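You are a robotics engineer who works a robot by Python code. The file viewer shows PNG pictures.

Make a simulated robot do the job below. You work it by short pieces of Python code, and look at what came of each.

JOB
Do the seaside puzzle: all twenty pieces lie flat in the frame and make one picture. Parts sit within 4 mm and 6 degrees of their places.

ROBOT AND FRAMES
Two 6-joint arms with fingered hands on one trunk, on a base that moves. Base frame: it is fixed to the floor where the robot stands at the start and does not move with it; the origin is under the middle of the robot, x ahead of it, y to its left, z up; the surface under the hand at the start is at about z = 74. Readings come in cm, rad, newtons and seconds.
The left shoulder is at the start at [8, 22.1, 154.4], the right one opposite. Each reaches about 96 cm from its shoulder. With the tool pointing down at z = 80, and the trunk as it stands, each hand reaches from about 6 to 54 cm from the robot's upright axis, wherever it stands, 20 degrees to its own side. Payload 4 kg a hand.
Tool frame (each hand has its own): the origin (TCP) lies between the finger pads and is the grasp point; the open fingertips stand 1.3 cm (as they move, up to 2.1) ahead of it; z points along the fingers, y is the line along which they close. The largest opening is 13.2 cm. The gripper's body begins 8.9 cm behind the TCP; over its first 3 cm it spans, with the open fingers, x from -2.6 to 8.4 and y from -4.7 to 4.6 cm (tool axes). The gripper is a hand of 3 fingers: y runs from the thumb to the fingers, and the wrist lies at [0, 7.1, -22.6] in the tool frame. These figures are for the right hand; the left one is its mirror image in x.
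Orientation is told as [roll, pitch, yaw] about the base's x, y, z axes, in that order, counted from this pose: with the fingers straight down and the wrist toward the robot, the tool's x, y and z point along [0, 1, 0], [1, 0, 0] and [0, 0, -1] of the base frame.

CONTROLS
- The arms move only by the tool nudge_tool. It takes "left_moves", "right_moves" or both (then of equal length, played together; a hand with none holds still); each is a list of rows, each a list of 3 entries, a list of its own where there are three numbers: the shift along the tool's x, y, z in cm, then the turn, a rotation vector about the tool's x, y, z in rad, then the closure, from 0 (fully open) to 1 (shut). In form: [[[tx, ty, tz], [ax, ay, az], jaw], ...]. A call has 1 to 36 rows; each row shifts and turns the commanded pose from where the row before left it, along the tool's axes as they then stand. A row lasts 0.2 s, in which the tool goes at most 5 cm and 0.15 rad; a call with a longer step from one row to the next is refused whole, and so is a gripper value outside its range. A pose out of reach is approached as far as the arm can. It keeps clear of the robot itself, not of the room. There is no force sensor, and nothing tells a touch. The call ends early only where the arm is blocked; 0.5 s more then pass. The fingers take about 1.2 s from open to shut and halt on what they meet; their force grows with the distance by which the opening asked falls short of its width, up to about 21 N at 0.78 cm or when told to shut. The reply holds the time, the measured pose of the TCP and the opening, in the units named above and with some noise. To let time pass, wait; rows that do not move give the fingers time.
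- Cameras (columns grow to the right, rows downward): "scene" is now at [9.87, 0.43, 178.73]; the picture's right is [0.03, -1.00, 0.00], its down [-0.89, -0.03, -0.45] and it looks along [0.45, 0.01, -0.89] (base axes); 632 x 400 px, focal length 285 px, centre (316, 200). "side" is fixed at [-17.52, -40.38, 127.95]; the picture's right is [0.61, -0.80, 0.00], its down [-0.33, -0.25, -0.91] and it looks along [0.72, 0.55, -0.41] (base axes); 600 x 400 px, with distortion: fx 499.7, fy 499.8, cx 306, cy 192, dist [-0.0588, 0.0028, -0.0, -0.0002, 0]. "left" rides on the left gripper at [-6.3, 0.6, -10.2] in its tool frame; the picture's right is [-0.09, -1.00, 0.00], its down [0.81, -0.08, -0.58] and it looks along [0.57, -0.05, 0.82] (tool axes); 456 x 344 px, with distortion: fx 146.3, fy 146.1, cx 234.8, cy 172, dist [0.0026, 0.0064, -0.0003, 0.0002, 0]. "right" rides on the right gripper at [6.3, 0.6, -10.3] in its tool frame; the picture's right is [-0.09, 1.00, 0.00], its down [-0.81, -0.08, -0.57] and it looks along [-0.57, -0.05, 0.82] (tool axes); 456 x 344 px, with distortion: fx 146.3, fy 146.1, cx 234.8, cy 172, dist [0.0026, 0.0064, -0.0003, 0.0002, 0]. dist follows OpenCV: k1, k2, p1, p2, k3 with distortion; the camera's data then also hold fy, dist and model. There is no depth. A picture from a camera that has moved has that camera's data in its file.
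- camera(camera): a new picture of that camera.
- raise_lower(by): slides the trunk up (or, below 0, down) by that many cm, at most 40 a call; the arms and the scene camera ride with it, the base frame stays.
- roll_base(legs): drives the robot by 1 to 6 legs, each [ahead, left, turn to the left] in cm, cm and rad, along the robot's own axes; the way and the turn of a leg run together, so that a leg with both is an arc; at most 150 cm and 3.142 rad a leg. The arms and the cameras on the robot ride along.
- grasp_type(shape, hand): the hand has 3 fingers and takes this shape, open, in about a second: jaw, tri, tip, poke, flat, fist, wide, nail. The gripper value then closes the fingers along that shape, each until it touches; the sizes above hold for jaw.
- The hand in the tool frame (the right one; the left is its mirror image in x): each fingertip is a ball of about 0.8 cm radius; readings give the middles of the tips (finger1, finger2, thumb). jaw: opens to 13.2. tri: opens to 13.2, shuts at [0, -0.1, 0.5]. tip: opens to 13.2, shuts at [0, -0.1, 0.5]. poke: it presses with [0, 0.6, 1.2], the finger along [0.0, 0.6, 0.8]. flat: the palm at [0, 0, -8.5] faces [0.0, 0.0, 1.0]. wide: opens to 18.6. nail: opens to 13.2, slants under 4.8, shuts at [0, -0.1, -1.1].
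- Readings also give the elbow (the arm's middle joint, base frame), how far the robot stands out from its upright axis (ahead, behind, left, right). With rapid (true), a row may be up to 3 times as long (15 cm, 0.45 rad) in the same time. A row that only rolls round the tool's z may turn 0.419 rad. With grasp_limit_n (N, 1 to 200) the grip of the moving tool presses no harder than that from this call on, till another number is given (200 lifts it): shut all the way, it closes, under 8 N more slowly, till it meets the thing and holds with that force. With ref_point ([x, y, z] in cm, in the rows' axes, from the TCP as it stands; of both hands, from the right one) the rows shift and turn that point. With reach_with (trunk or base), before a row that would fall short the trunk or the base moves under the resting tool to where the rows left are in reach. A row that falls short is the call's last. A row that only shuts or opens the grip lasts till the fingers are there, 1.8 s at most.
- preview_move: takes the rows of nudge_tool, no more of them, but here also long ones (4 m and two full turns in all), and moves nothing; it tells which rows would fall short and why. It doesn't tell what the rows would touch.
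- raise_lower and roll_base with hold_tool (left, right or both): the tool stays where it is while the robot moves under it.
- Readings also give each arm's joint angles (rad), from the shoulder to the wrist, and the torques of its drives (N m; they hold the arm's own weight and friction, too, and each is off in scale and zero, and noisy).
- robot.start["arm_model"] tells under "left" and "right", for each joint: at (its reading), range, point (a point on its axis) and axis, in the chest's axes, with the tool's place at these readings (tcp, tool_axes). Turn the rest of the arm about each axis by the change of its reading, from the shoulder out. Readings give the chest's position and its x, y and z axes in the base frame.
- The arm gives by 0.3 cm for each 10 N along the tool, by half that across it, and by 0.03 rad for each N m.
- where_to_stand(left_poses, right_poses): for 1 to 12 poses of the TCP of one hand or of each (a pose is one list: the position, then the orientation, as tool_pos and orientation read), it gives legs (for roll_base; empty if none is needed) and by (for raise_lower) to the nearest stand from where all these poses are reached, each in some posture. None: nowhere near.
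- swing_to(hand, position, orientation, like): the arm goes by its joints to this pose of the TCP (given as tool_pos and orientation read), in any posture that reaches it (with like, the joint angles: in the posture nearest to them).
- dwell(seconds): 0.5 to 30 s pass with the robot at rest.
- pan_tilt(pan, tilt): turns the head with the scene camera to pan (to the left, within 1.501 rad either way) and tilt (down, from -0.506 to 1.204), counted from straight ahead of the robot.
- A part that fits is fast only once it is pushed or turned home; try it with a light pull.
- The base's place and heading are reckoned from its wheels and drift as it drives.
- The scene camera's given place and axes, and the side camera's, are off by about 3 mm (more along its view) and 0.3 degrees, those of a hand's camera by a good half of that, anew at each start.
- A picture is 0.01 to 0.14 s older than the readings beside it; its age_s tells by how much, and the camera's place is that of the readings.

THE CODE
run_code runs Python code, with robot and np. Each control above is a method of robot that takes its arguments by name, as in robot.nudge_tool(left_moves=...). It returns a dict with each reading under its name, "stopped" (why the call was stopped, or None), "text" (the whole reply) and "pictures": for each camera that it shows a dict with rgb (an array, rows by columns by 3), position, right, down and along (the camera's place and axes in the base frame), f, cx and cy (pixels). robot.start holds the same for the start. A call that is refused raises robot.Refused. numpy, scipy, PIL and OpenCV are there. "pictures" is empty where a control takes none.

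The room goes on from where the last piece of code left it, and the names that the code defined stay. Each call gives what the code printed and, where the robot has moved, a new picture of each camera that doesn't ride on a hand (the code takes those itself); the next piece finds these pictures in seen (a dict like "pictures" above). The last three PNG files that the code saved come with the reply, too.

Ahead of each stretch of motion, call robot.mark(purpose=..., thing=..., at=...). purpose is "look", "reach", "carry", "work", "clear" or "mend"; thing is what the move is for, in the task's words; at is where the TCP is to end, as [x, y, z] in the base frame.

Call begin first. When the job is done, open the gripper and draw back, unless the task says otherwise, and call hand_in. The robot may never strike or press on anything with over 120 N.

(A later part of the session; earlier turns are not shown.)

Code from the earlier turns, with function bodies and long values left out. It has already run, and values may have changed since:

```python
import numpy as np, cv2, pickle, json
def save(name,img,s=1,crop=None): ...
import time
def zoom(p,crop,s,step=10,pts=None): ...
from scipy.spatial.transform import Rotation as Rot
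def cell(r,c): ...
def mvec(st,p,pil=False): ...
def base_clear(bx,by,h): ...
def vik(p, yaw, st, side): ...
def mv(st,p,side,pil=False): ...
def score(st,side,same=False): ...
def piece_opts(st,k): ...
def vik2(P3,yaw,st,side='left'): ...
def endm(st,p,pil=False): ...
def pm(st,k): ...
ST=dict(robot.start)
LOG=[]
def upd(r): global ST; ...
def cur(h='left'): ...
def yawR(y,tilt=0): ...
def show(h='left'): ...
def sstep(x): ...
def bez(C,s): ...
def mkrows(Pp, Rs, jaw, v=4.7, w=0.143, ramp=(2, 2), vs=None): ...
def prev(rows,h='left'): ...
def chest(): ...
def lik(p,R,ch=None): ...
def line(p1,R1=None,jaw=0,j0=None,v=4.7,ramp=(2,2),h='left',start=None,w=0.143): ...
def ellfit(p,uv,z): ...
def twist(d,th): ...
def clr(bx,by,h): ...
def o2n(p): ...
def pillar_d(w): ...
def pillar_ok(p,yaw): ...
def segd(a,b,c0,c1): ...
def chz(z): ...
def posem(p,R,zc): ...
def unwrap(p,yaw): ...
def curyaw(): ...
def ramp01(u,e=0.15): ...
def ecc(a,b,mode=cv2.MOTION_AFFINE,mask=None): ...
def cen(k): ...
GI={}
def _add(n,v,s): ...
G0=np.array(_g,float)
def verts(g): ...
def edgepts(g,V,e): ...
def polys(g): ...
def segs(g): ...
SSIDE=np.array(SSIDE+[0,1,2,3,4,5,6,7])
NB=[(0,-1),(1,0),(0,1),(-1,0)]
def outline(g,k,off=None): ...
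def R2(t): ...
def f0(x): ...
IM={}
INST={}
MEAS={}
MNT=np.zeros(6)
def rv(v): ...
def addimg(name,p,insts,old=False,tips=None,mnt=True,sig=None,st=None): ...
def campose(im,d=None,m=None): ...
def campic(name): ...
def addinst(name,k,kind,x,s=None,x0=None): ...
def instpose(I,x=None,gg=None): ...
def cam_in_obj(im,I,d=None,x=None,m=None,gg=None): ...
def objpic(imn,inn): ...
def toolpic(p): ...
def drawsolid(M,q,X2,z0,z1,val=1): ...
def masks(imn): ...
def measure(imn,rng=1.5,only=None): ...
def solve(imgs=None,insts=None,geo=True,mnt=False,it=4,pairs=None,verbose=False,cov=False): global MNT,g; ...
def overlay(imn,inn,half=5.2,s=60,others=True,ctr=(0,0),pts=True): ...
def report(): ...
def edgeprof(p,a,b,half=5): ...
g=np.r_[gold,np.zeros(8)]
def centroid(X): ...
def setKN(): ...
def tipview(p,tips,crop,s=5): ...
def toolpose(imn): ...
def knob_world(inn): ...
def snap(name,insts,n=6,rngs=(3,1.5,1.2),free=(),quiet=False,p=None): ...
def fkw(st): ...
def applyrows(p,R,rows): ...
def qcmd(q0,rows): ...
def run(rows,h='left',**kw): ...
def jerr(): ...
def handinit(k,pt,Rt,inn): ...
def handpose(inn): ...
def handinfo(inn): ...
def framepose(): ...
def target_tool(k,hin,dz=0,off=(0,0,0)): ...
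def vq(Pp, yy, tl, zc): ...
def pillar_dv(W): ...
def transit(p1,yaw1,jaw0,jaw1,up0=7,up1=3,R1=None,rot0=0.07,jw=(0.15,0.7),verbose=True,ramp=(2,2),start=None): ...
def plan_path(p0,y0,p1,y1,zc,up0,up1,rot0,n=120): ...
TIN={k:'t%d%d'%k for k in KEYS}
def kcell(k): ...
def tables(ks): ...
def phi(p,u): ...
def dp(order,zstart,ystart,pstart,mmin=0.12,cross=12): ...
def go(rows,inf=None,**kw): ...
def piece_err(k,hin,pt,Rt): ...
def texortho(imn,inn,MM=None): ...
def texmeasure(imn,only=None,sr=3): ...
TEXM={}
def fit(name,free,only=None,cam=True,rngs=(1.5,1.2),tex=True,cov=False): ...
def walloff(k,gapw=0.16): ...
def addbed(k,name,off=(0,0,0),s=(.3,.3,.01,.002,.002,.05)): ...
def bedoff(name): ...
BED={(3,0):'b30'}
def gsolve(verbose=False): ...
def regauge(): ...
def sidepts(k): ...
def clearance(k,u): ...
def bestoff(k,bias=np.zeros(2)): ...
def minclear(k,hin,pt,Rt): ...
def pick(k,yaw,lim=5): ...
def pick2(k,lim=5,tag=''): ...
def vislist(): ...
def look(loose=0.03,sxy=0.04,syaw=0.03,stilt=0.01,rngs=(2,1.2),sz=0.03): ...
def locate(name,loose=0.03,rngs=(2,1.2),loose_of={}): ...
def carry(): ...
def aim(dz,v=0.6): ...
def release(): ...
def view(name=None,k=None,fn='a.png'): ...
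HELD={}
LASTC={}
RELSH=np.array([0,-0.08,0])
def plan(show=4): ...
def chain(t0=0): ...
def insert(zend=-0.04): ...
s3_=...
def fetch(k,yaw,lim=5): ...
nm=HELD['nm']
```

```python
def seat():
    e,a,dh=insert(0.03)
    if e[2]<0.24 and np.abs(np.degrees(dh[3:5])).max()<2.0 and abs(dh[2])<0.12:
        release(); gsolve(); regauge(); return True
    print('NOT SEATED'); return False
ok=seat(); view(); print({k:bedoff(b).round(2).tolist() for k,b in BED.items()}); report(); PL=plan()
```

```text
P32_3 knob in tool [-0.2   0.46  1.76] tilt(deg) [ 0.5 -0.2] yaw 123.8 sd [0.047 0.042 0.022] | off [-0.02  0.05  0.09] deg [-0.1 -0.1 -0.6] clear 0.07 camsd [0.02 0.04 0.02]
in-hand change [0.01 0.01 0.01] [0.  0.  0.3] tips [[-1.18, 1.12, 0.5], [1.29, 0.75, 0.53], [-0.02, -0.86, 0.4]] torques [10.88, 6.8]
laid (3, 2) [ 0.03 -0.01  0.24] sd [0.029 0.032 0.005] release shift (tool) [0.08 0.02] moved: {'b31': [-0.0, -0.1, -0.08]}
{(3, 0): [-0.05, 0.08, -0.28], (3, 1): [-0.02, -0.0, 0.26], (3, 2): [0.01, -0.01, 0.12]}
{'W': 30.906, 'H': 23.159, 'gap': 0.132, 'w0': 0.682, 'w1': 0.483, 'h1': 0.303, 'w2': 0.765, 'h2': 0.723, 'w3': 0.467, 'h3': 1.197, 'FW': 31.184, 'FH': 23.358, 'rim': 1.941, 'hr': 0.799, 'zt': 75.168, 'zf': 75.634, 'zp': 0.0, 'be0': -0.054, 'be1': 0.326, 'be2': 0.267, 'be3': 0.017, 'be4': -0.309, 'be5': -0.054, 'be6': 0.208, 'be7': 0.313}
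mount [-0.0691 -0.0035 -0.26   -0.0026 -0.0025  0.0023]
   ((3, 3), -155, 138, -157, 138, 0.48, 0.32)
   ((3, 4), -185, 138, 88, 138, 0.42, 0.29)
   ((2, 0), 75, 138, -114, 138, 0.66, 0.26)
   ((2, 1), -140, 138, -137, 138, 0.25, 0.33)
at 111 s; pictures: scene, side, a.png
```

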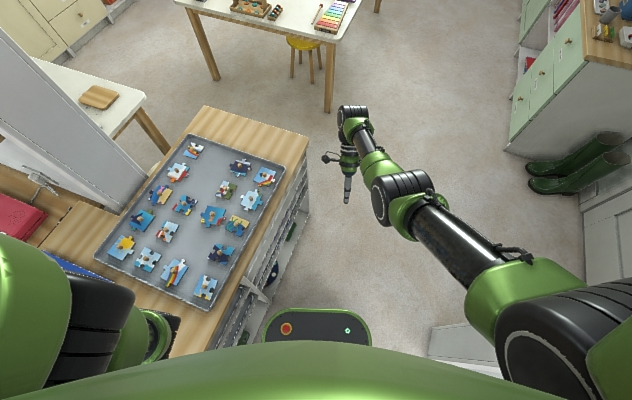

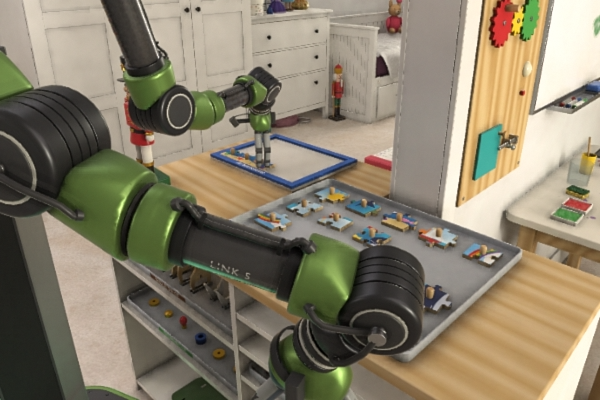

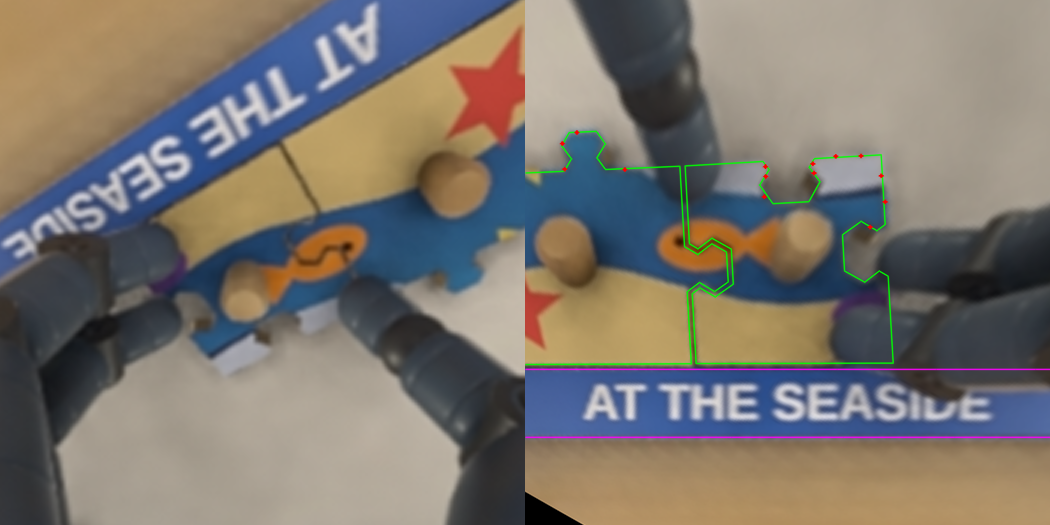

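```python
for (a,b),m in MEAS.items():
    if b=='F':
        s=SSIDE[m['si']]; print('%-6s'%a,IM[a]['d'][:3].round(2),(IM[a]['d'][3:]*1000).round(),' '.join('%s%d%s:%d %+.2f'%('in' if j<4 else 'out',j%4,'b' if bo else 't',mm.sum(),np.median(m['r'][mm])) for j in range(8) for bo in (0,1) for mm in [(s==j)&(m['bot']==bo)] if mm.any()))
save('a.png',np.vstack([overlay('R32','F',half=7,s=90,ctr=(-10,-1))[500:1050],overlay('R31','F',half=7,s=90,ctr=(-10,5))[500:1050]]))
```

```text
H1     [-0.19  0.07  0.21] [ 2. -0.  4.] in0b:4 +0.01 in1t:6 -0.02 in2b:8 -0.03 out0t:4 -0.04 out2t:12 +0.01
H8     [-0.09  0.01 -0.02] [ 3. -1.  3.] in0b:4 -0.06 out0t:6 -0.04 out2t:1 +0.02
P30a   [-0.06 -0.08 -0.01] [-1. -0. -3.] in0b:1 +0.02 in1t:9 +0.00 in3b:10 -0.00 out0t:2 +0.01 out1t:6 +0.01 out3t:10 -0.01
P30b   [ 0.07  0.05 -0.04] [-2.  1.  1.] in1t:8 +0.00 in3b:16 -0.00 out0t:2 -0.01 out1t:12 +0.00 out3t:16 -0.00
P30c   [-0.07 -0.    0.01] [-1. -1. -2.] in1t:8 +0.01 in3b:15 +0.00 out0t:6 -0.00 out1t:12 +0.00 out3t:16 +0.00
P30d   [-0.01  0.02 -0.1 ] [ 1.  0. -1.] in1t:7 +0.01 in3b:15 +0.00 out0t:9 -0.00 out1t:12 +0.00 out3t:15 -0.00
R30    [-0.    0.01 -0.03] [ 2. -2. -0.] in0b:9 -0.01 in1t:6 +0.01 in3b:10 +0.01 out0t:18 -0.01 out1t:11 +0.00 out3t:10 +0.01
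P31_1  [ 0.03 -0.03  0.1 ] [-0.  0.  1.] in0b:15 +0.02 in1t:15 -0.00 in2b:16 +0.00 in3b:19 +0.00 out0t:17 -0.01 out2t:7 -0.01 out3t:19 +0.03
P31_2  [-0.11  0.09  0.13] [ 0. -1.  2.] in0b:13 +0.01 in1t:15 -0.00 in2b:13 -0.00 in3b:19 +0.00 out0t:11 -0.00 out2t:6 +0.01 out3t:14 +0.01
P31_3  [-0.1  -0.04 -0.02] [-0.  0.  0.] in0b:9 +0.01 in1t:14 +0.00 in2b:10 +0.00 in3b:12 +0.00 out0t:6 +0.00 out2t:2 +0.01 out3t:15 +0.01
R31    [-0.14 -0.15 -0.07] [ 1. -2.  1.] in0b:16 +0.00 in1t:13 +0.00 in2b:9 -0.00 in3b:12 +0.00 out0t:14 -0.02 out2t:2 -0.00 out3t:10 +0.01
P32_1  [-0.04 -0.11  0.05] [-0.  0. -0.] in0b:19 -0.02 in1t:7 +0.02 in2b:4 +0.00 in3b:21 +0.01 out0t:29 -0.01 out2t:5 +0.01 out3t:16 +0.02
P32_2  [ 0.06 -0.09  0.02] [ 0.  1. -0.] in0b:19 -0.01 in1t:6 +0.00 in2b:1 +0.03 in3b:13 +0.01 out0t:21 -0.01 out2t:6 +0.01 out3t:12 +0.01
P32_3  [ 0.17  0.01 -0.11] [ 1. -0.  1.] in0b:19 -0.00 in1t:6 -0.01 in2b:2 +0.03 in3b:10 -0.00 out0t:13 -0.00 out2t:6 +0.01 out3t:13 +0.02
R32    [ 0.07 -0.05 -0.05] [-2. -1. -1.] in0b:19 -0.00 in2b:4 -0.00 in3b:9 +0.02 out0t:12 -0.01 out2t:3 -0.01 out3t:9 -0.01
at 111 s; pictures: a.png
```

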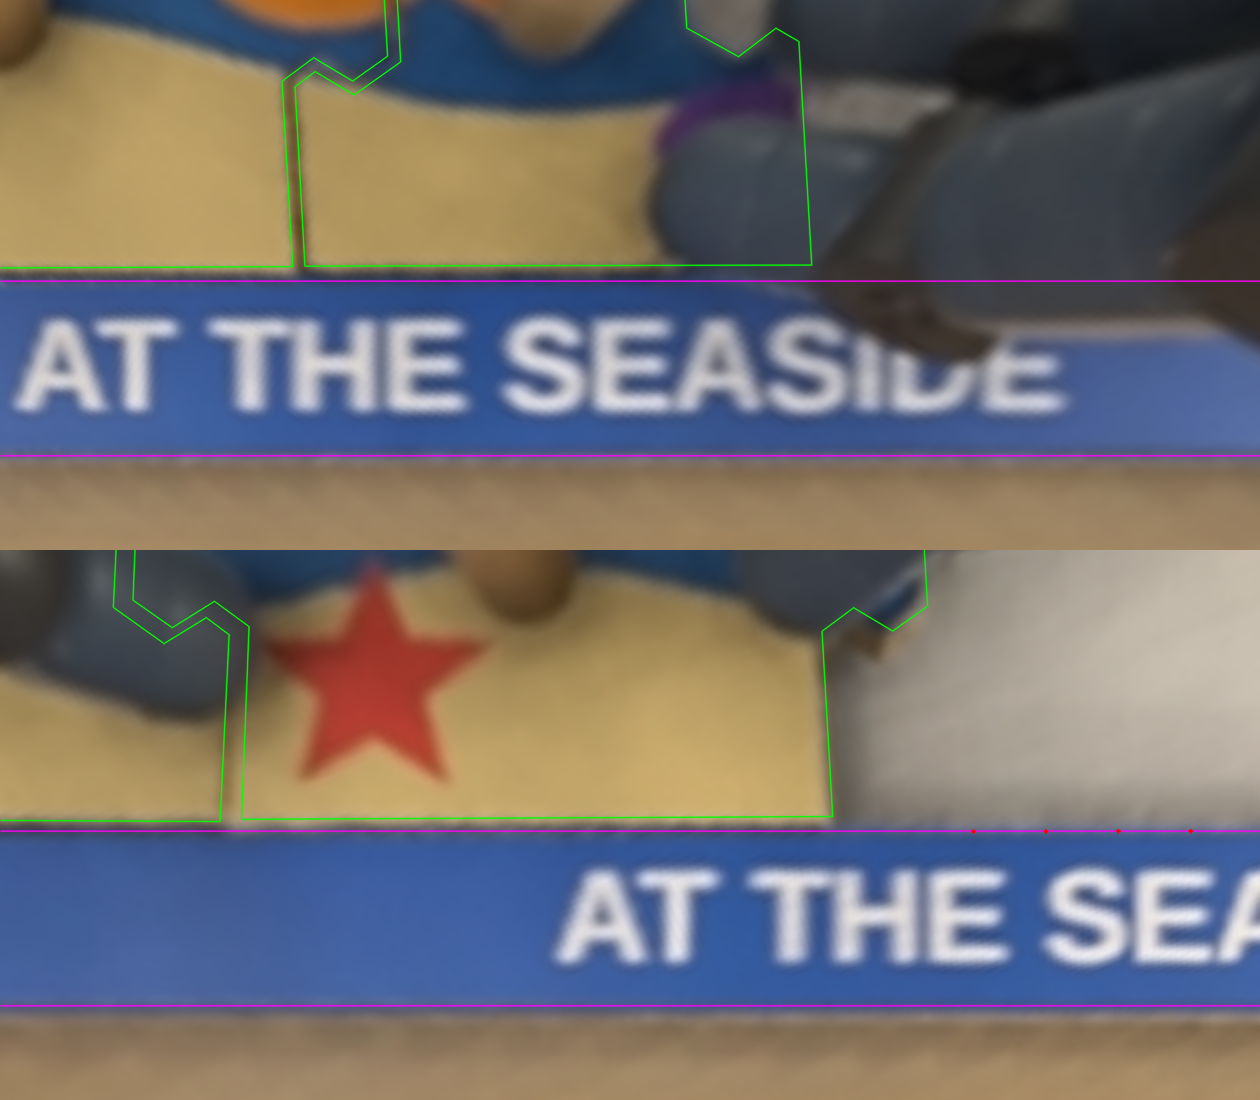

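```python
KG=np.array([-0.09,0.35,1.8]); RELSH=np.array([0.02,-0.01,0])
def ready(mc,e,a):
    u,_=bestoff(HELD['k']); return np.abs(e[:2]-u[:2]).max()<0.2 and abs(np.degrees(a[2]-u[2]))<2.0 and e[2]>0.95
def do(k,yaw,lim=5):
    pt,Rt,mc,e,a=fetch(k,yaw,lim)
    if not ready(mc,e,a):
        aim(1.15); pt,Rt,mc,e,a=look(sxy=0.02,syaw=0.012)
        assert ready(mc,e,a),'not aligned'
    ok=seat(); nm=HELD['nm']
    save('a.png',np.hstack([overlay('G%sa'%nm,TIN[k],s=40,others=False),zoom(IM[HELD['img']]['p'],(131,50,339,258),2,0),overlay(HELD['img'],'F',half=8,s=26,ctr=cen(k))]))
    return ok
def status(): print({'%d%d'%k:bedoff(b).round(2).tolist() for k,b in BED.items()}); print({n:round(float(g[GI[n]]),3) for n in('W','H','gap','FW','FH','zt','zf')},MNT[:3].round(2))
ok=do((3,3),-155); status(); PL=plan()
```

```text
transit: 14 rows, yaw -133->-155, tilt 0.00 lead 0.00 bulge -4, margin 0.42, jump 0.05, pillar 3.2, z 81.9..84.7
hover: knob in tool [0.16 0.18 6.43] n 37 med r 0.011 d [ 0.081  0.072  0.085  0.001 -0.    -0.001]
at knob [-0.09  0.26  1.74] tilt [-0.    -0.006]
grip 0.3 [[-1.24, 1.05, 0.5], [1.14, 0.89, 0.54], [0.02, -0.99, 0.36]]
held: knob in tool [-0.08  0.43  1.71] tilt(deg) [-0.   0.4] yaw 148.4 [0.015 0.018 0.035 0.009 0.009 0.006]
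transit: 13 rows, yaw -155->-157, tilt 0.00 lead 0.00 bulge -4, margin 0.31, jump 0.05, pillar 2.9, z 81.5..84.4
tips [[-1.19, 0.88, 0.43], [1.14, 0.89, 0.54], [0.02, -0.99, 0.36]]
P33_1 knob in tool [-0.06  0.44  1.71] tilt(deg) [-0.1  0.5] yaw 147.7 sd [0.017 0.017 0.006] | off [ 0.11 -0.07  3.07] deg [-0.3 -0.3 -1.1] clear -0.07 camsd [0.03 0.04 0.03]
aim [ 0.   -0.02] 0.0 deg room 0.13 dz 1.2
P33_2 knob in tool [-0.06  0.44  1.71] tilt(deg) [-0.1  0.6] yaw 147.7 sd [0.013 0.014 0.005] | off [ 0.06 -0.03  1.21] deg [ 0.3 -0.1 -0. ] clear 0.07 camsd [0.02 0.04 0.03]
P33_3 knob in tool [-0.06  0.45  1.71] tilt(deg) [-0.   0.7] yaw 147.6 sd [0.022 0.029 0.008] | off [ 0.02 -0.04  0.03] deg [ 0.4 -0.3 -0. ] clear 0.09 camsd [0.03 0.04 0.03]
in-hand change [ 0.01  0.   -0.  ] [ 0.1  0.2 -0.1] tips [[-1.19, 0.88, 0.43], [1.14, 0.89, 0.54], [0.02, -0.99, 0.36]] torques [10.44, 6.81]
laid (3, 3) [ 0.06 -0.03  0.92] sd [0.029 0.026 0.003] release shift (tool) [ 0.02 -0.03] moved: {}
{'30': [-0.06, 0.06, -0.27], '31': [0.0, -0.07, 0.56], '32': [0.02, 0.02, 0.38], '33': [0.05, -0.04, 1.05]}
{'W': 30.908, 'H': 23.163, 'gap': 0.132, 'FW': 31.201, 'FH': 23.374, 'zt': 75.145, 'zf': 75.631} [-0.04  0.01 -0.25]
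   ((3, 4), -170, 138, 103, 138, 0.25, 0.43)
   ((2, 0), 70, 138, -119, 138, 0.61, 0.25)
   ((2, 1), -140, 138, -137, 138, 0.25, 0.33)
   ((2, 2), 25, 138, -69, 138, 0.18, 0.25)
at 126 s; pictures: scene, side, a.png
```

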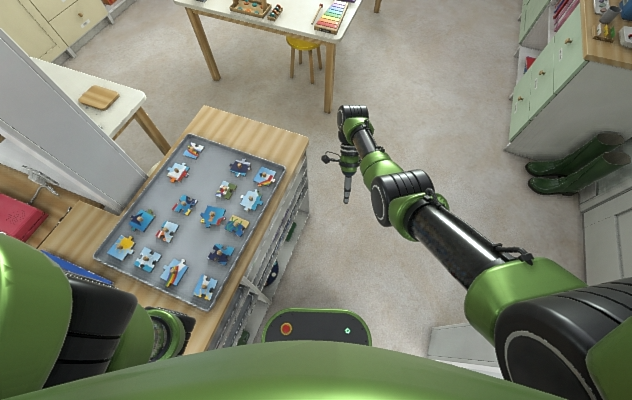

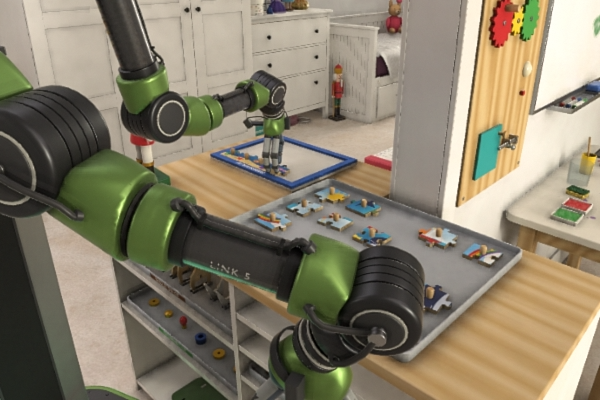

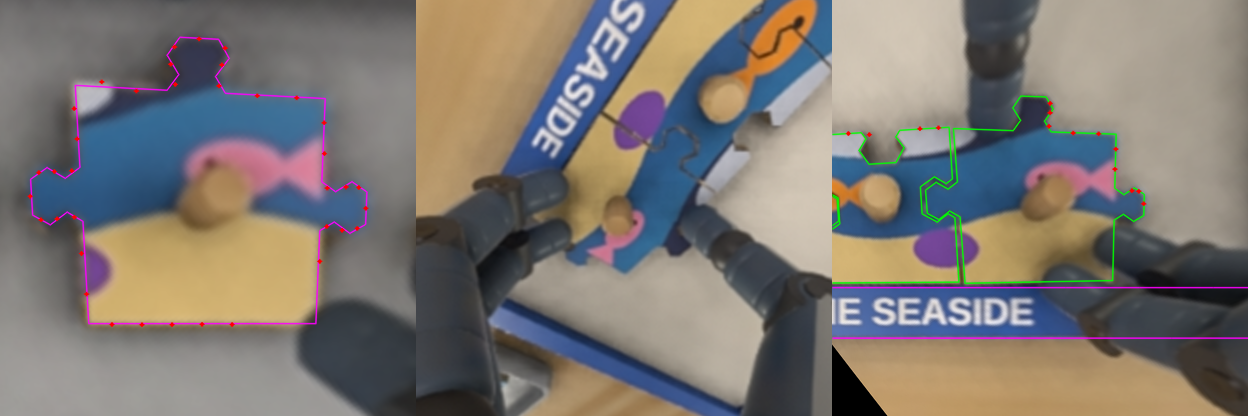

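```python
def joint(imgs,it=3,remeasure=True,loose=0.15):
    bl=sorted({n for a in imgs for n in IM[a]['insts'] if INST[n]['kind']=='bed'})
    for n in bl: INST[n]['x0']=INST[n]['x'].copy(); INST[n]['s']=np.array([loose,loose,.003,.001,.001,loose/4])
    if remeasure:
        for a in imgs:
            o=[n for n in IM[a]['insts'] if INST[n]['kind'] in('bed','frame')]; measure(a,1.2,o); texmeasure(a,o)
    sel=lambda D:[k for k in D if k[0] in imgs and INST[k[1]]['kind'] in('bed','frame')]
    solve(imgs=imgs,insts=bl,geo=False,pairs=sel(MEAS),tex=sel(TEXM),it=it)
    z=np.concatenate([D[k]['r']/D[k]['sig'] for D in (MEAS,TEXM) for k in sel(D)]); return np.log(1+z**2/4).sum()*4,len(z)
imgs=['R32','P33_1','P33_2','P33_3','R33']; print(joint(imgs))
for zp in (-0.1,-0.05,0,0.05,0.1,0.2):
    g[GI['zp']]=zp; c=joint(imgs,4,False); print(zp,np.round(c,1),{'%d%d'%k:bedoff(b).round(2).tolist() for k,b in BED.items()})
g[GI['zp']]=0; joint(imgs,4,False)
print({k:(len(m['r']),np.abs(m['r']).mean().round(3)) for k,m in TEXM.items() if k[0] in('R32','R33')})
```

```text
(np.float64(375.1709187285201), 779)
-0.1 [582.8 779. ] {'30': [0.01, 0.17, -0.42], '31': [0.04, -0.0, 0.21], '32': [0.05, 0.01, 0.01], '33': [0.07, -0.08, 1.16]}
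-0.05 [456.4 779. ] {'30': [-0.0, 0.13, -0.31], '31': [0.02, -0.01, 0.22], '32': [0.03, 0.01, 0.05], '33': [0.06, -0.06, 1.1]}
0 [361.1 779. ] {'30': [-0.01, 0.1, -0.2], '31': [0.01, -0.02, 0.23], '32': [0.02, 0.01, 0.09], '33': [0.04, -0.05, 1.05]}
0.05 [301.3 779. ] {'30': [-0.03, 0.06, -0.09], '31': [-0.01, -0.03, 0.24], '32': [0.0, 0.02, 0.13], '33': [0.02, -0.03, 1.01]}
0.1 [280.1 779. ] {'30': [-0.04, 0.03, 0.0], '31': [-0.02, -0.04, 0.24], '32': [-0.01, 0.02, 0.16], '33': [0.01, -0.01, 0.98]}
0.2 [350.3 779. ] {'30': [-0.06, -0.04, 0.12], '31': [-0.05, -0.06, 0.27], '32': [-0.04, 0.02, 0.23], '33': [-0.02, 0.02, 0.94]}
{('R32', 'b30'): (22, np.float64(0.011)), ('R32', 'b31'): (62, np.float64(0.014)), ('R32', 'b32'): (26, np.float64(0.016)), ('R33', 'b31'): (20, np.float64(0.02)), ('R33', 'b32'): (34, np.float64(0.015)), ('R33', 'b33'): (43, np.float64(0.009))}
at 126 s; pictures: none, as the robot has not moved
```

```python
g[GI['zp']]=0.11; G0[GI['zp']]=0.11; THK=0.9
FIMG=lambda: [n for n in IM if n[0] in 'PR' and 'F' in IM[n]['insts'] and any(INST[i]['kind']=='bed' for i in IM[n]['insts'])]
def regauge():
    L=FIMG(); joint(L[-9:],remeasure=False) if False else None
    joint(L[-5:]); k=HELD['k']
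    lo={BED[nb]:0.04 for nb in [(k[0]+d[0],k[1]+d[1]) for d in NB] if nb in BED}; lo[BED[k]]=0.04
    locate(L[-1],0.008,(1.2,),lo)
_bo=bestoff
def bestoff(k,bias=np.zeros(2)):
    u,mc=_bo(k,bias); return u-[0,0,0.004],mc
def insert(zend=-0.02):
    k=HELD['k']; pt,Rt=toolpose(HELD['img']); RF,_=framepose(); u,mc=bestoff(k,(RF.T@Rt@RELSH)[:2]); HELD['u']=u
    e,a=piece_err(k,HELD['hin'],pt,Rt); z1=min(e[2]-0.05,1.05)
    pa,R1=target_tool(k,HELD['hin'],z1,u); pb,_=target_tool(k,HELD['hin'],zend,u)
    d=Rt.T@(pa-pt); w=Rot.from_matrix(Rt.T@R1).as_rotvec(); lat=np.array([d[0],d[1],0]); dn=R1.T@(pb-pa)
    rows=[[(lat*0.7+[0,0,d[2]*0.35]).tolist(),(w*0.7).tolist(),1.0],[(lat*0.3+[0,0,d[2]*0.65]).tolist(),(w*0.3).tolist(),1.0]]+[[(dn*f).tolist(),[0,0,0],1.0] for f in (0.27,0.33,0.27,0.13)]
    h0=INST[HELD['hin']]['x'].copy(); run(rows)
    pt,Rt,mc,e,a=look(loose=0.025,sxy=0.06,syaw=0.03,stilt=0.04,sz=0.1); dh=INST[HELD['hin']]['x']-h0
    print('in-hand change',dh[:3].round(2),np.degrees(dh[3:]).round(1),'tips',ST['left_fingertips'],'torques',ST['left_joint torques'][1:4:2])
    return e,a,dh
def seat():
    e,a,dh=insert()
    if e[2]<0.2 and np.abs(np.degrees(dh[3:5])).max()<2.0 and abs(dh[2])<0.15:
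        release(); gsolve(); regauge(); return True
    print('NOT SEATED'); return False
def fetch(k,yaw,lim=5):
    hn=pick(k,yaw,lim); pt,Rt,mc,e,a=carry()
    assert abs(np.degrees(a[:2])).max()<2.5 and np.abs(e[:2]).max()<0.9 and abs(np.degrees(a[2]))<8,'odd pose'
    aim(1.25); return look(loose=0.015,sxy=0.02,syaw=0.012)
joint(FIMG()[-5:]); status()
ok=do((3,4),-175); status(); PL=plan()
```

```text
{'30': [-0.04, 0.02, 0.05], '31': [-0.02, -0.04, 0.28], '32': [-0.01, 0.02, 0.16], '33': [0.01, -0.01, 0.98]}
{'W': 30.908, 'H': 23.163, 'gap': 0.132, 'FW': 31.201, 'FH': 23.374, 'zt': 75.145, 'zf': 75.631} [-0.04  0.01 -0.25]
transit: 15 rows, yaw -156->-175, tilt 0.00 lead 0.00 bulge 0, margin 0.26, jump 0.08, pillar 19.6, z 81.7..84.7
hover: knob in tool [-0.22  0.23  6.44] n 33 med r 0.015 d [ 0.054 -0.035  0.027 -0.002  0.     0.   ]
at knob [-0.02  0.27  1.75] tilt [0.002 0.004]
grip 0.3 [[-1.22, 0.9, 0.55], [1.3, 1.03, 0.54], [-0.02, -0.88, 0.43]]
held: knob in tool [0.04 0.46 1.76] tilt(deg) [-0.  -0.3] yaw -104.5 [0.021 0.028 0.036 0.01  0.009 0.012]
transit: 40 rows, yaw -175->95, tilt 0.72 lead 0.00 bulge 0, margin 0.09, jump 0.16, pillar 11.5, z 81.5..87.5
tips [[-1.14, 0.86, 0.64], [1.3, 1.03, 0.54], [-0.02, -0.88, 0.43]]
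P34_1 knob in tool [0.04 0.48 1.76] tilt(deg) [-0.  -0.3] yaw -104.4 sd [0.021 0.029 0.015] | off [ 0.05 -0.16  3.02] deg [-0.1  0.3 -0.2] clear 0.01 camsd [0.05 0.04 0.03]
aim [ 0.06 -0.01] -0.2 deg room 0.09 dz 1.25
P34_2 knob in tool [0.04 0.49 1.76] tilt(deg) [-0.  -0.3] yaw -104.4 sd [0.015 0.018 0.009] | off [-0.01 -0.02  1.27] deg [ 0.3 -0.  -0.2] clear 0.05 camsd [0.04 0.04 0.02]
P34_3 knob in tool [0.05 0.51 1.76] tilt(deg) [ 0.  -0.3] yaw -104.3 sd [0.027 0.039 0.015] | off [0.06 0.04 0.02] deg [-0.3 -0.2 -0. ] clear 0.08 camsd [0.04 0.04 0.02]
in-hand change [0.02 0.01 0.  ] [0.1 0.1 0.1] tips [[-1.14, 0.86, 0.64], [1.3, 1.03, 0.54], [-0.02, -0.88, 0.43]] torques [11.56, 6.76]
laid (3, 4) [0.05 0.04 0.04] sd [0.019 0.018 0.004] release shift (tool) [ 0.01 -0.  ] moved: {'b33': [-0.01, 0.04, -0.61]}
{'30': [-0.03, -0.01, 0.02], '31': [-0.02, -0.04, 0.51], '32': [-0.03, 0.06, 0.43], '33': [0.01, 0.09, 0.33], '34': [0.06, 0.05, 0.07]}
{'W': 30.937, 'H': 23.163, 'gap': 0.133, 'FW': 31.191, 'FH': 23.366, 'zt': 75.122, 'zf': 75.624} [-0.02  0.   -0.25]
   ((2, 0), 80, 138, -109, 138, 0.67, 0.26)
   ((2, 1), -140, 138, -137, 138, 0.25, 0.33)
   ((2, 2), 25, 138, -69, 138, 0.18, 0.25)
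   ((2, 3), -185, 138, -99, 138, 0.45, 0.43)
at 147 s; pictures: scene, side, a.png
```

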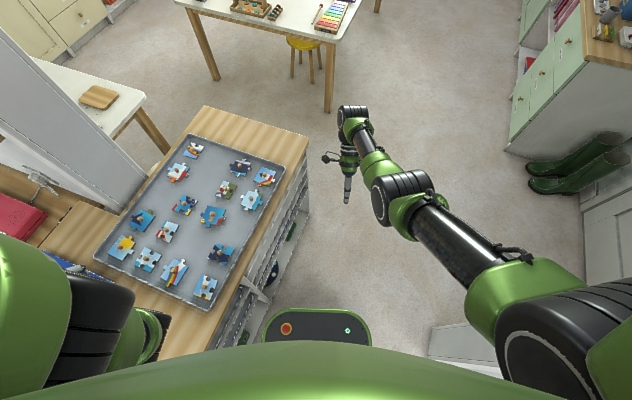

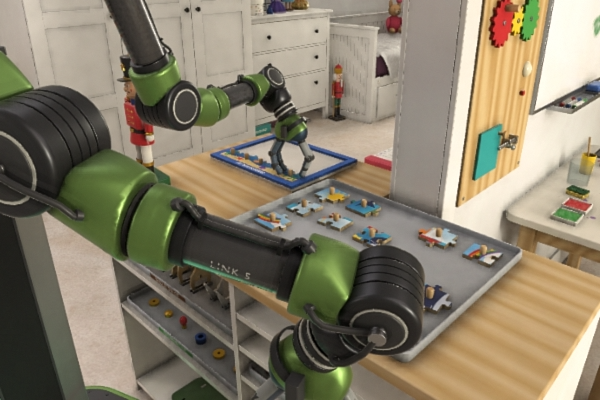

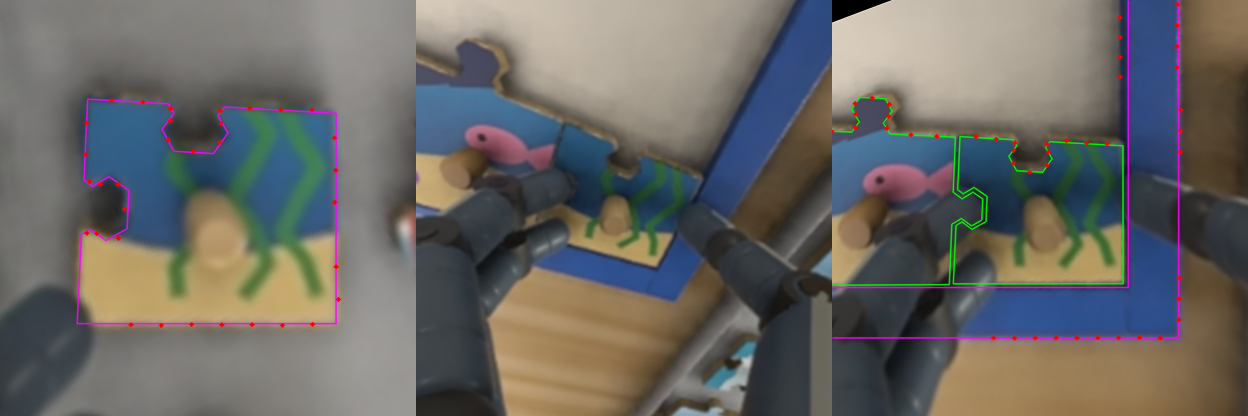

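```python
_mk=mkrows
def mkrows(Pp,Rs,jaw,v=4.7,w=0.143,ramp=(2,2),vs=None):
    rows=_mk(Pp,Rs,jaw,v,w,ramp,vs)
    while len(rows)>36 and w>=0.143: w*=1.05; rows=_mk(Pp,Rs,jaw,v,w,ramp,vs)
    return rows
def go(rows,inf=None,**kw):
    assert inf is None or inf['ok'],inf
    t=robot.preview_move(left_moves=rows)['text']; assert t.startswith('every'),t
    if max(np.linalg.norm(r[1]) for r in rows)>0.149: kw['rapid']=True
    return run(rows,**kw)
ok=do((2,0),80); status(); PL=plan()
```

```text
transit: 12 rows, yaw 95->80, tilt 0.00 lead 0.00 bulge 0, margin 0.32, jump 0.05, pillar 11.5, z 82.0..84.7
hover: knob in tool [-0.13  0.07  6.54] n 38 med r 0.025 d [ 0.095  0.056 -0.028  0.001 -0.002  0.001]
at knob [-0.03  0.32  1.72] tilt [0.    0.001]
grip 0.42 [[-1.19, 1.15, 0.48], [1.24, 0.9, 0.42], [0.03, -0.98, 0.5]]
held: knob in tool [-0.09  0.45  1.76] tilt(deg) [-0.1 -0. ] yaw 99.6 [0.014 0.017 0.031 0.007 0.009 0.005]
transit: 30 rows, yaw 80->-109, tilt 0.72 lead 0.00 bulge 0, margin 0.09, jump 0.24, pillar 18.7, z 81.2..87.6
tips [[-1.21, 1.09, 0.49], [1.24, 0.9, 0.42], [0.0, -0.86, 0.44]]
P20_1 knob in tool [-0.05  0.51  1.73] tilt(deg) [0.2 0.1] yaw 100.4 sd [0.016 0.018 0.007] | off [ 0.19 -0.05  2.78] deg [0.1 0.  0.7] clear -0.11 camsd [0.03 0.02 0.02]
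aim [-0.02  0.  ] -0.4 deg room 0.11 dz 1.25
P20_2 knob in tool [-0.05  0.52  1.72] tilt(deg) [0.4 0.2] yaw 100.5 sd [0.013 0.014 0.006] | off [-0.05 -0.04  1.23] deg [ 0.2 -0.1 -0.2] clear 0.09 camsd [0.02 0.01 0.01]
P20_3 knob in tool [-0.05  0.55  1.74] tilt(deg) [-0.1  0.6] yaw 101.3 sd [0.02 0.03 0.01] | off [-0.02 -0.08 -0.  ] deg [0.2 0.2 0.1] clear 0.04 camsd [0.02 0.01 0.02]
in-hand change [ 0.03 -0.   -0.02] [-0.5  0.3  0.8] tips [[-1.21, 1.09, 0.49], [1.24, 0.9, 0.42], [0.0, -0.86, 0.44]] torques [17.55, 6.75]
laid (2, 0) [-0.03 -0.03  0.43] sd [0.018 0.014 0.004] release shift (tool) [-0.01 -0.05] moved: {}
{'30': [-0.05, -0.01, -0.53], '31': [-0.02, -0.01, 0.58], '32': [-0.03, 0.11, 0.63], '33': [0.03, 0.13, 0.26], '34': [0.07, 0.08, 0.08], '20': [-0.02, -0.04, 0.43]}
{'W': 30.933, 'H': 23.162, 'gap': 0.134, 'FW': 31.161, 'FH': 23.343, 'zt': 75.123, 'zf': 75.65} [-0.03  0.   -0.25]
   ((2, 1), -140, 138, -137, 138, 0.25, 0.33)
   ((2, 2), 25, 138, -69, 138, 0.18, 0.25)
   ((2, 3), -185, 138, -99, 138, 0.45, 0.43)
   ((2, 4), -180, 138, -89, 138, 0.59, 0.27)
at 164 s; pictures: scene, side, a.png
```

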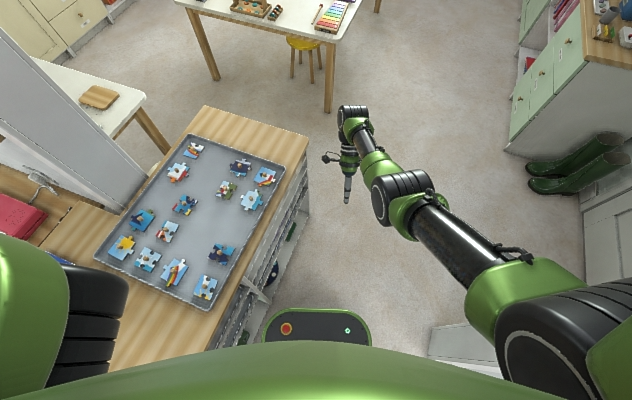

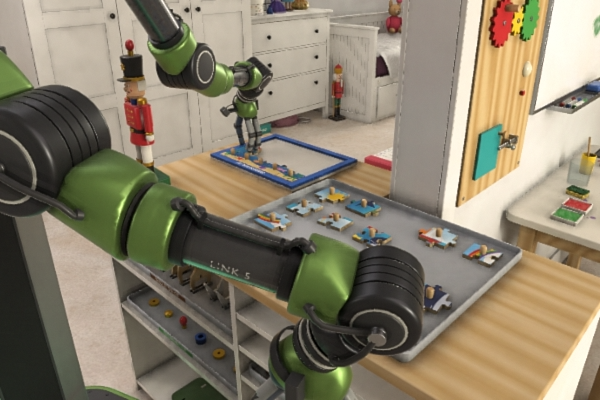

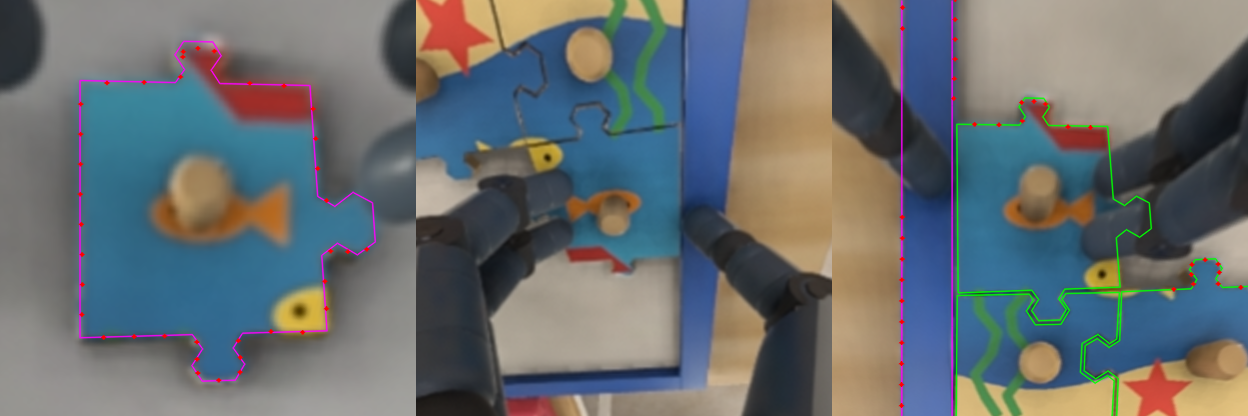

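```python
ok=do((2,1),-140); status(); PL=plan()
```

```text
transit: 17 rows, yaw -110->-140, tilt 0.00 lead 0.00 bulge 0, margin 0.18, jump 0.07, pillar 9.7, z 81.6..84.7
hover: knob in tool [-0.14  0.09  6.17] n 41 med r 0.023 d [-0.087  0.091 -0.01   0.001 -0.    -0.   ]
at knob [-0.1   0.37  1.83] tilt [0.001 0.005]
grip 0.21 [[-1.2, 0.73, 0.44], [1.24, 1.34, 0.64], [-0.03, -0.9, 0.37]]
held: knob in tool [0.16 0.46 1.83] tilt(deg) [-0.  -0.1] yaw 129.7 [0.024 0.019 0.037 0.01  0.009 0.008]
transit: 16 rows, yaw -140->-139, tilt 0.00 lead 0.00 bulge 0, margin 0.27, jump 0.06, pillar 9.0, z 81.4..84.7
tips [[-1.2, 0.73, 0.44], [1.15, 1.19, 0.45], [-0.03, -0.9, 0.37]]
P21_1 knob in tool [0.16 0.48 1.82] tilt(deg) [0.  0.1] yaw 130.9 sd [0.026 0.016 0.009] | off [0.26 0.08 2.81] deg [-0.1 -0.2  0.5] clear -0.13 camsd [0.02 0.02 0.01]
aim [-0.   -0.02] -0.3 deg room 0.09 dz 1.25
P21_2 knob in tool [0.16 0.47 1.82] tilt(deg) [0.1 0.3] yaw 130.5 sd [0.016 0.013 0.006] | off [-0.02  0.03  1.24] deg [-0.  -0.4 -0.3] clear 0.03 camsd [0.01 0.01 0.01]
P21_3 knob in tool [0.15 0.46 1.79] tilt(deg) [0.5 1. ] yaw 130.9 sd [0.033 0.036 0.012] | off [-0.08 -0.04  0.03] deg [ 0.6 -0.3  0. ] clear 0.06 camsd [0.02 0.02 0.01]
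in-hand change [-0.01  0.    0.02] [0.4 0.7 0.4] tips [[-1.26, 0.56, 0.54], [1.15, 1.19, 0.45], [-0.03, -0.9, 0.37]] torques [15.31, 7.2]
laid (2, 1) [-0.05 -0.03 -0.09] sd [0.017 0.017 0.004] release shift (tool) [ 0.02 -0.03] moved: {}
{'30': [-0.04, -0.02, -0.72], '31': [-0.03, -0.01, 0.38], '32': [-0.04, 0.11, 0.7], '33': [-0.0, 0.15, 0.12], '34': [0.04, 0.14, -0.09], '20': [-0.04, -0.02, -0.08], '21': [-0.04, -0.03, -0.07]}
{'W': 30.923, 'H': 23.151, 'gap': 0.133, 'FW': 31.148, 'FH': 23.329, 'zt': 75.13, 'zf': 75.668} [-0.03  0.   -0.25]
   ((2, 2), 25, 138, -69, 138, 0.18, 0.25)
   ((2, 3), -185, 138, -99, 138, 0.45, 0.43)
   ((2, 4), -180, 138, -89, 138, 0.59, 0.27)
   ((1, 4), -160, 138, -161, 138, 0.3, 0.45)
at 180 s; pictures: scene, side, a.png
```

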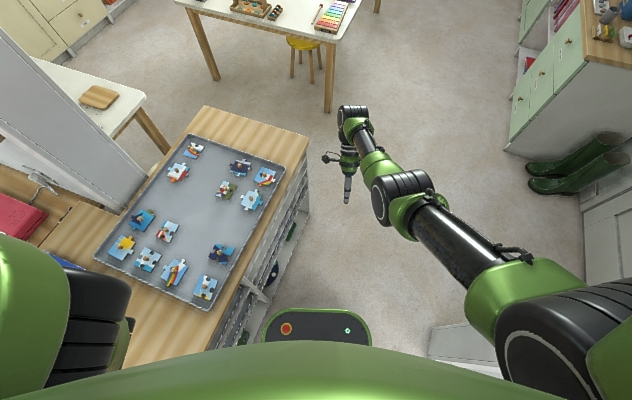

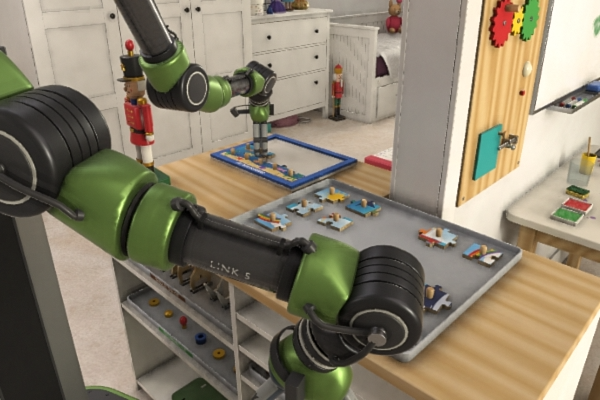

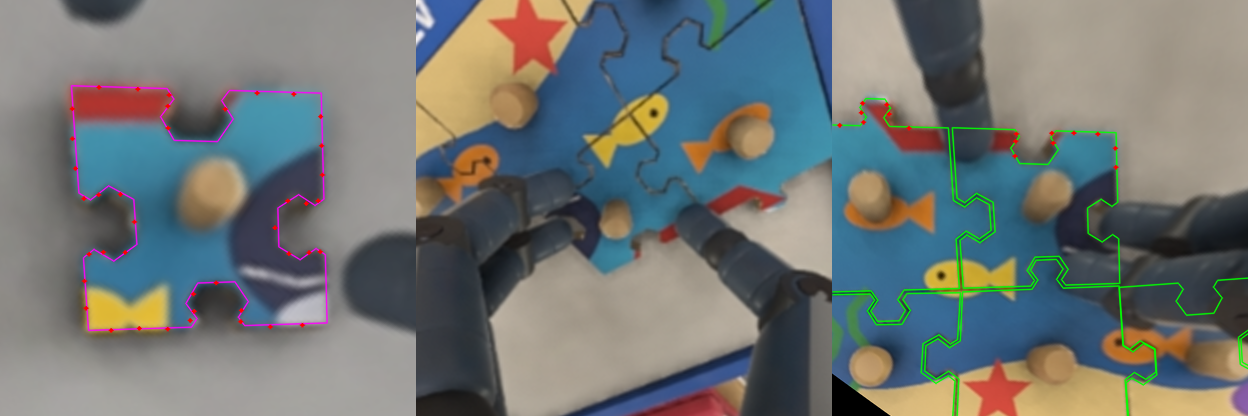

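```python
def regauge(final=True):
    L=FIMG(); Rl=[n for n in L if n[0]=='R']; imgs=Rl+[n for n in L[-4:] if n[0]=='P']
    for a in imgs:
        o=[n for n in IM[a]['insts'] if INST[n]['kind'] in('bed','frame')]; measure(a,1.2,o); texmeasure(a,o)
        age=len(Rl)-1-Rl.index(a) if a in Rl else 1
        for D in (MEAS,TEXM):
            for k_,m in D.items():
                if k_[0]==a and INST[k_[1]]['kind']=='bed': m['w']=max(0.15,0.6**age)
    c=joint(imgs,remeasure=False)
    if final:
        k=HELD['k']; lo={BED[nb]:0.03 for nb in [(k[0]+d[0],k[1]+d[1]) for d in NB] if nb in BED}; lo[BED[k]]=0.03
        locate(L[-1],0.004,(1.2,),lo)
    return c
def locate(name,loose=0.03,rngs=(2,1.2),loose_of=None):
    bl=[n for n in IM[name]['insts'] if INST[n]['kind']=='bed']; k=HELD['k']
    for n in bl:
        kk_=INST[n]['k']; near=abs(kk_[0]-k[0])+abs(kk_[1]-k[1])<=1
        l=(loose_of or {}).get(n,loose if near else min(loose,0.015)); INST[n]['x0']=INST[n]['x'].copy(); INST[n]['s']=np.array([l,l,.005,.001,.001,l/4])
    if rngs[0]>1.5: fit(name,[],only=['F']+bl,rngs=(4,),tex=False)
    c=fit(name,bl,only=['F']+bl,rngs=rngs); LASTC[name]=c[name]
    return c
t0=time.time(); print(regauge(),time.time()-t0); status(); print(bestoff((2,2)))
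```

```text
(np.float64(1307.364437940343), 2130) 2.714684009552002
{'30': [-0.05, -0.02, -0.64], '31': [-0.04, -0.02, 0.4], '32': [-0.04, 0.1, 0.66], '33': [0.0, 0.13, 0.33], '34': [0.04, 0.1, 0.05], '20': [-0.04, -0.02, -0.06], '21': [-0.04, -0.04, -0.06]}
{'W': 30.923, 'H': 23.151, 'gap': 0.133, 'FW': 31.148, 'FH': 23.329, 'zt': 75.13, 'zf': 75.668} [-0.03  0.   -0.25]
(array([-0.0245418 ,  0.01632908, -0.01062675]), np.float64(0.04744866865677767))
at 180 s; pictures: none, as the robot has not moved
```

```python
ok=do((2,2),25); status(); PL=plan()
```

```text
transit: 28 rows, yaw -140->25, tilt 0.70 lead 0.00 bulge 4, margin 0.08, jump 0.21, pillar 13.1, z 81.4..87.6
hover: knob in tool [-0.15  0.22  6.44] n 37 med r 0.020 d [ 0.004 -0.045  0.094  0.    -0.002 -0.001]
at knob [-0.06  0.32  1.8 ] tilt [-0.001  0.002]
grip 0.39 [[-1.22, 1.2, 0.47], [1.22, 0.83, 0.58], [-0.02, -0.87, 0.37]]
held: knob in tool [-0.07  0.48  1.78] tilt(deg) [ 0.3 -0. ] yaw 58.6 [0.019 0.019 0.034 0.008 0.009 0.005]
transit: 25 rows, yaw 25->-68, tilt 0.72 lead 0.00 bulge 0, margin 0.09, jump 0.17, pillar 15.9, z 81.2..87.6
tips [[-1.22, 1.2, 0.47], [1.17, 0.79, 0.53], [-0.02, -0.87, 0.37]]
P22_1 knob in tool [-0.08  0.49  1.78] tilt(deg) [0.1 0.1] yaw 59.3 sd [0.02  0.018 0.005] | off [-0.24  0.23  3.03] deg [0.1 0.2 0.2] clear -0.19 camsd [0.01 0.02 0.01]
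aim [-0.03  0.01] -0.7 deg room 0.05 dz 1.25
P22_2 knob in tool [-0.08  0.49  1.78] tilt(deg) [-0.   0.2] yaw 59.3 sd [0.014 0.013 0.005] | off [-0.04 -0.01  1.23] deg [ 0.4 -0.  -0.7] clear 0.04 camsd [0.01 0.01 0.01]
P22_3 knob in tool [-0.09  0.52  1.78] tilt(deg) [-0.8  0.3] yaw 59.9 sd [0.028 0.033 0.009] | off [0.   0.05 0.03] deg [-0.3  0.6 -0.1] clear 0.04 camsd [0.01 0.02 0.01]
in-hand change [ 0.04 -0.01  0.  ] [-0.7  0.2  0.5] tips [[-1.22, 1.2, 0.47], [1.17, 0.79, 0.53], [-0.02, -0.87, 0.37]] torques [17.83, 6.46]
laid (2, 2) [-0.06  0.11 -0.21] sd [0.01  0.015 0.003] release shift (tool) [-0.03 -0.08] moved: {}
{'30': [-0.04, -0.05, -0.73], '31': [-0.04, -0.04, 0.39], '32': [-0.06, 0.07, 0.4], '33': [-0.0, 0.08, 0.17], '34': [0.05, 0.09, 0.29], '20': [-0.05, -0.04, -0.04], '21': [-0.05, -0.05, -0.1], '22': [-0.05, 0.1, -0.19]}
{'W': 30.917, 'H': 23.147, 'gap': 0.133, 'FW': 31.15, 'FH': 23.351, 'zt': 75.135, 'zf': 75.641} [-0.04  0.   -0.26]
   ((2, 3), -185, 138, -99, 138, 0.45, 0.43)
   ((2, 4), -180, 138, -89, 138, 0.59, 0.27)
   ((1, 4), -160, 138, -161, 138, 0.3, 0.45)
   ((1, 3), -165, 138, -164, 138, 0.19, 0.26)
at 199 s; pictures: scene, side, a.png
```

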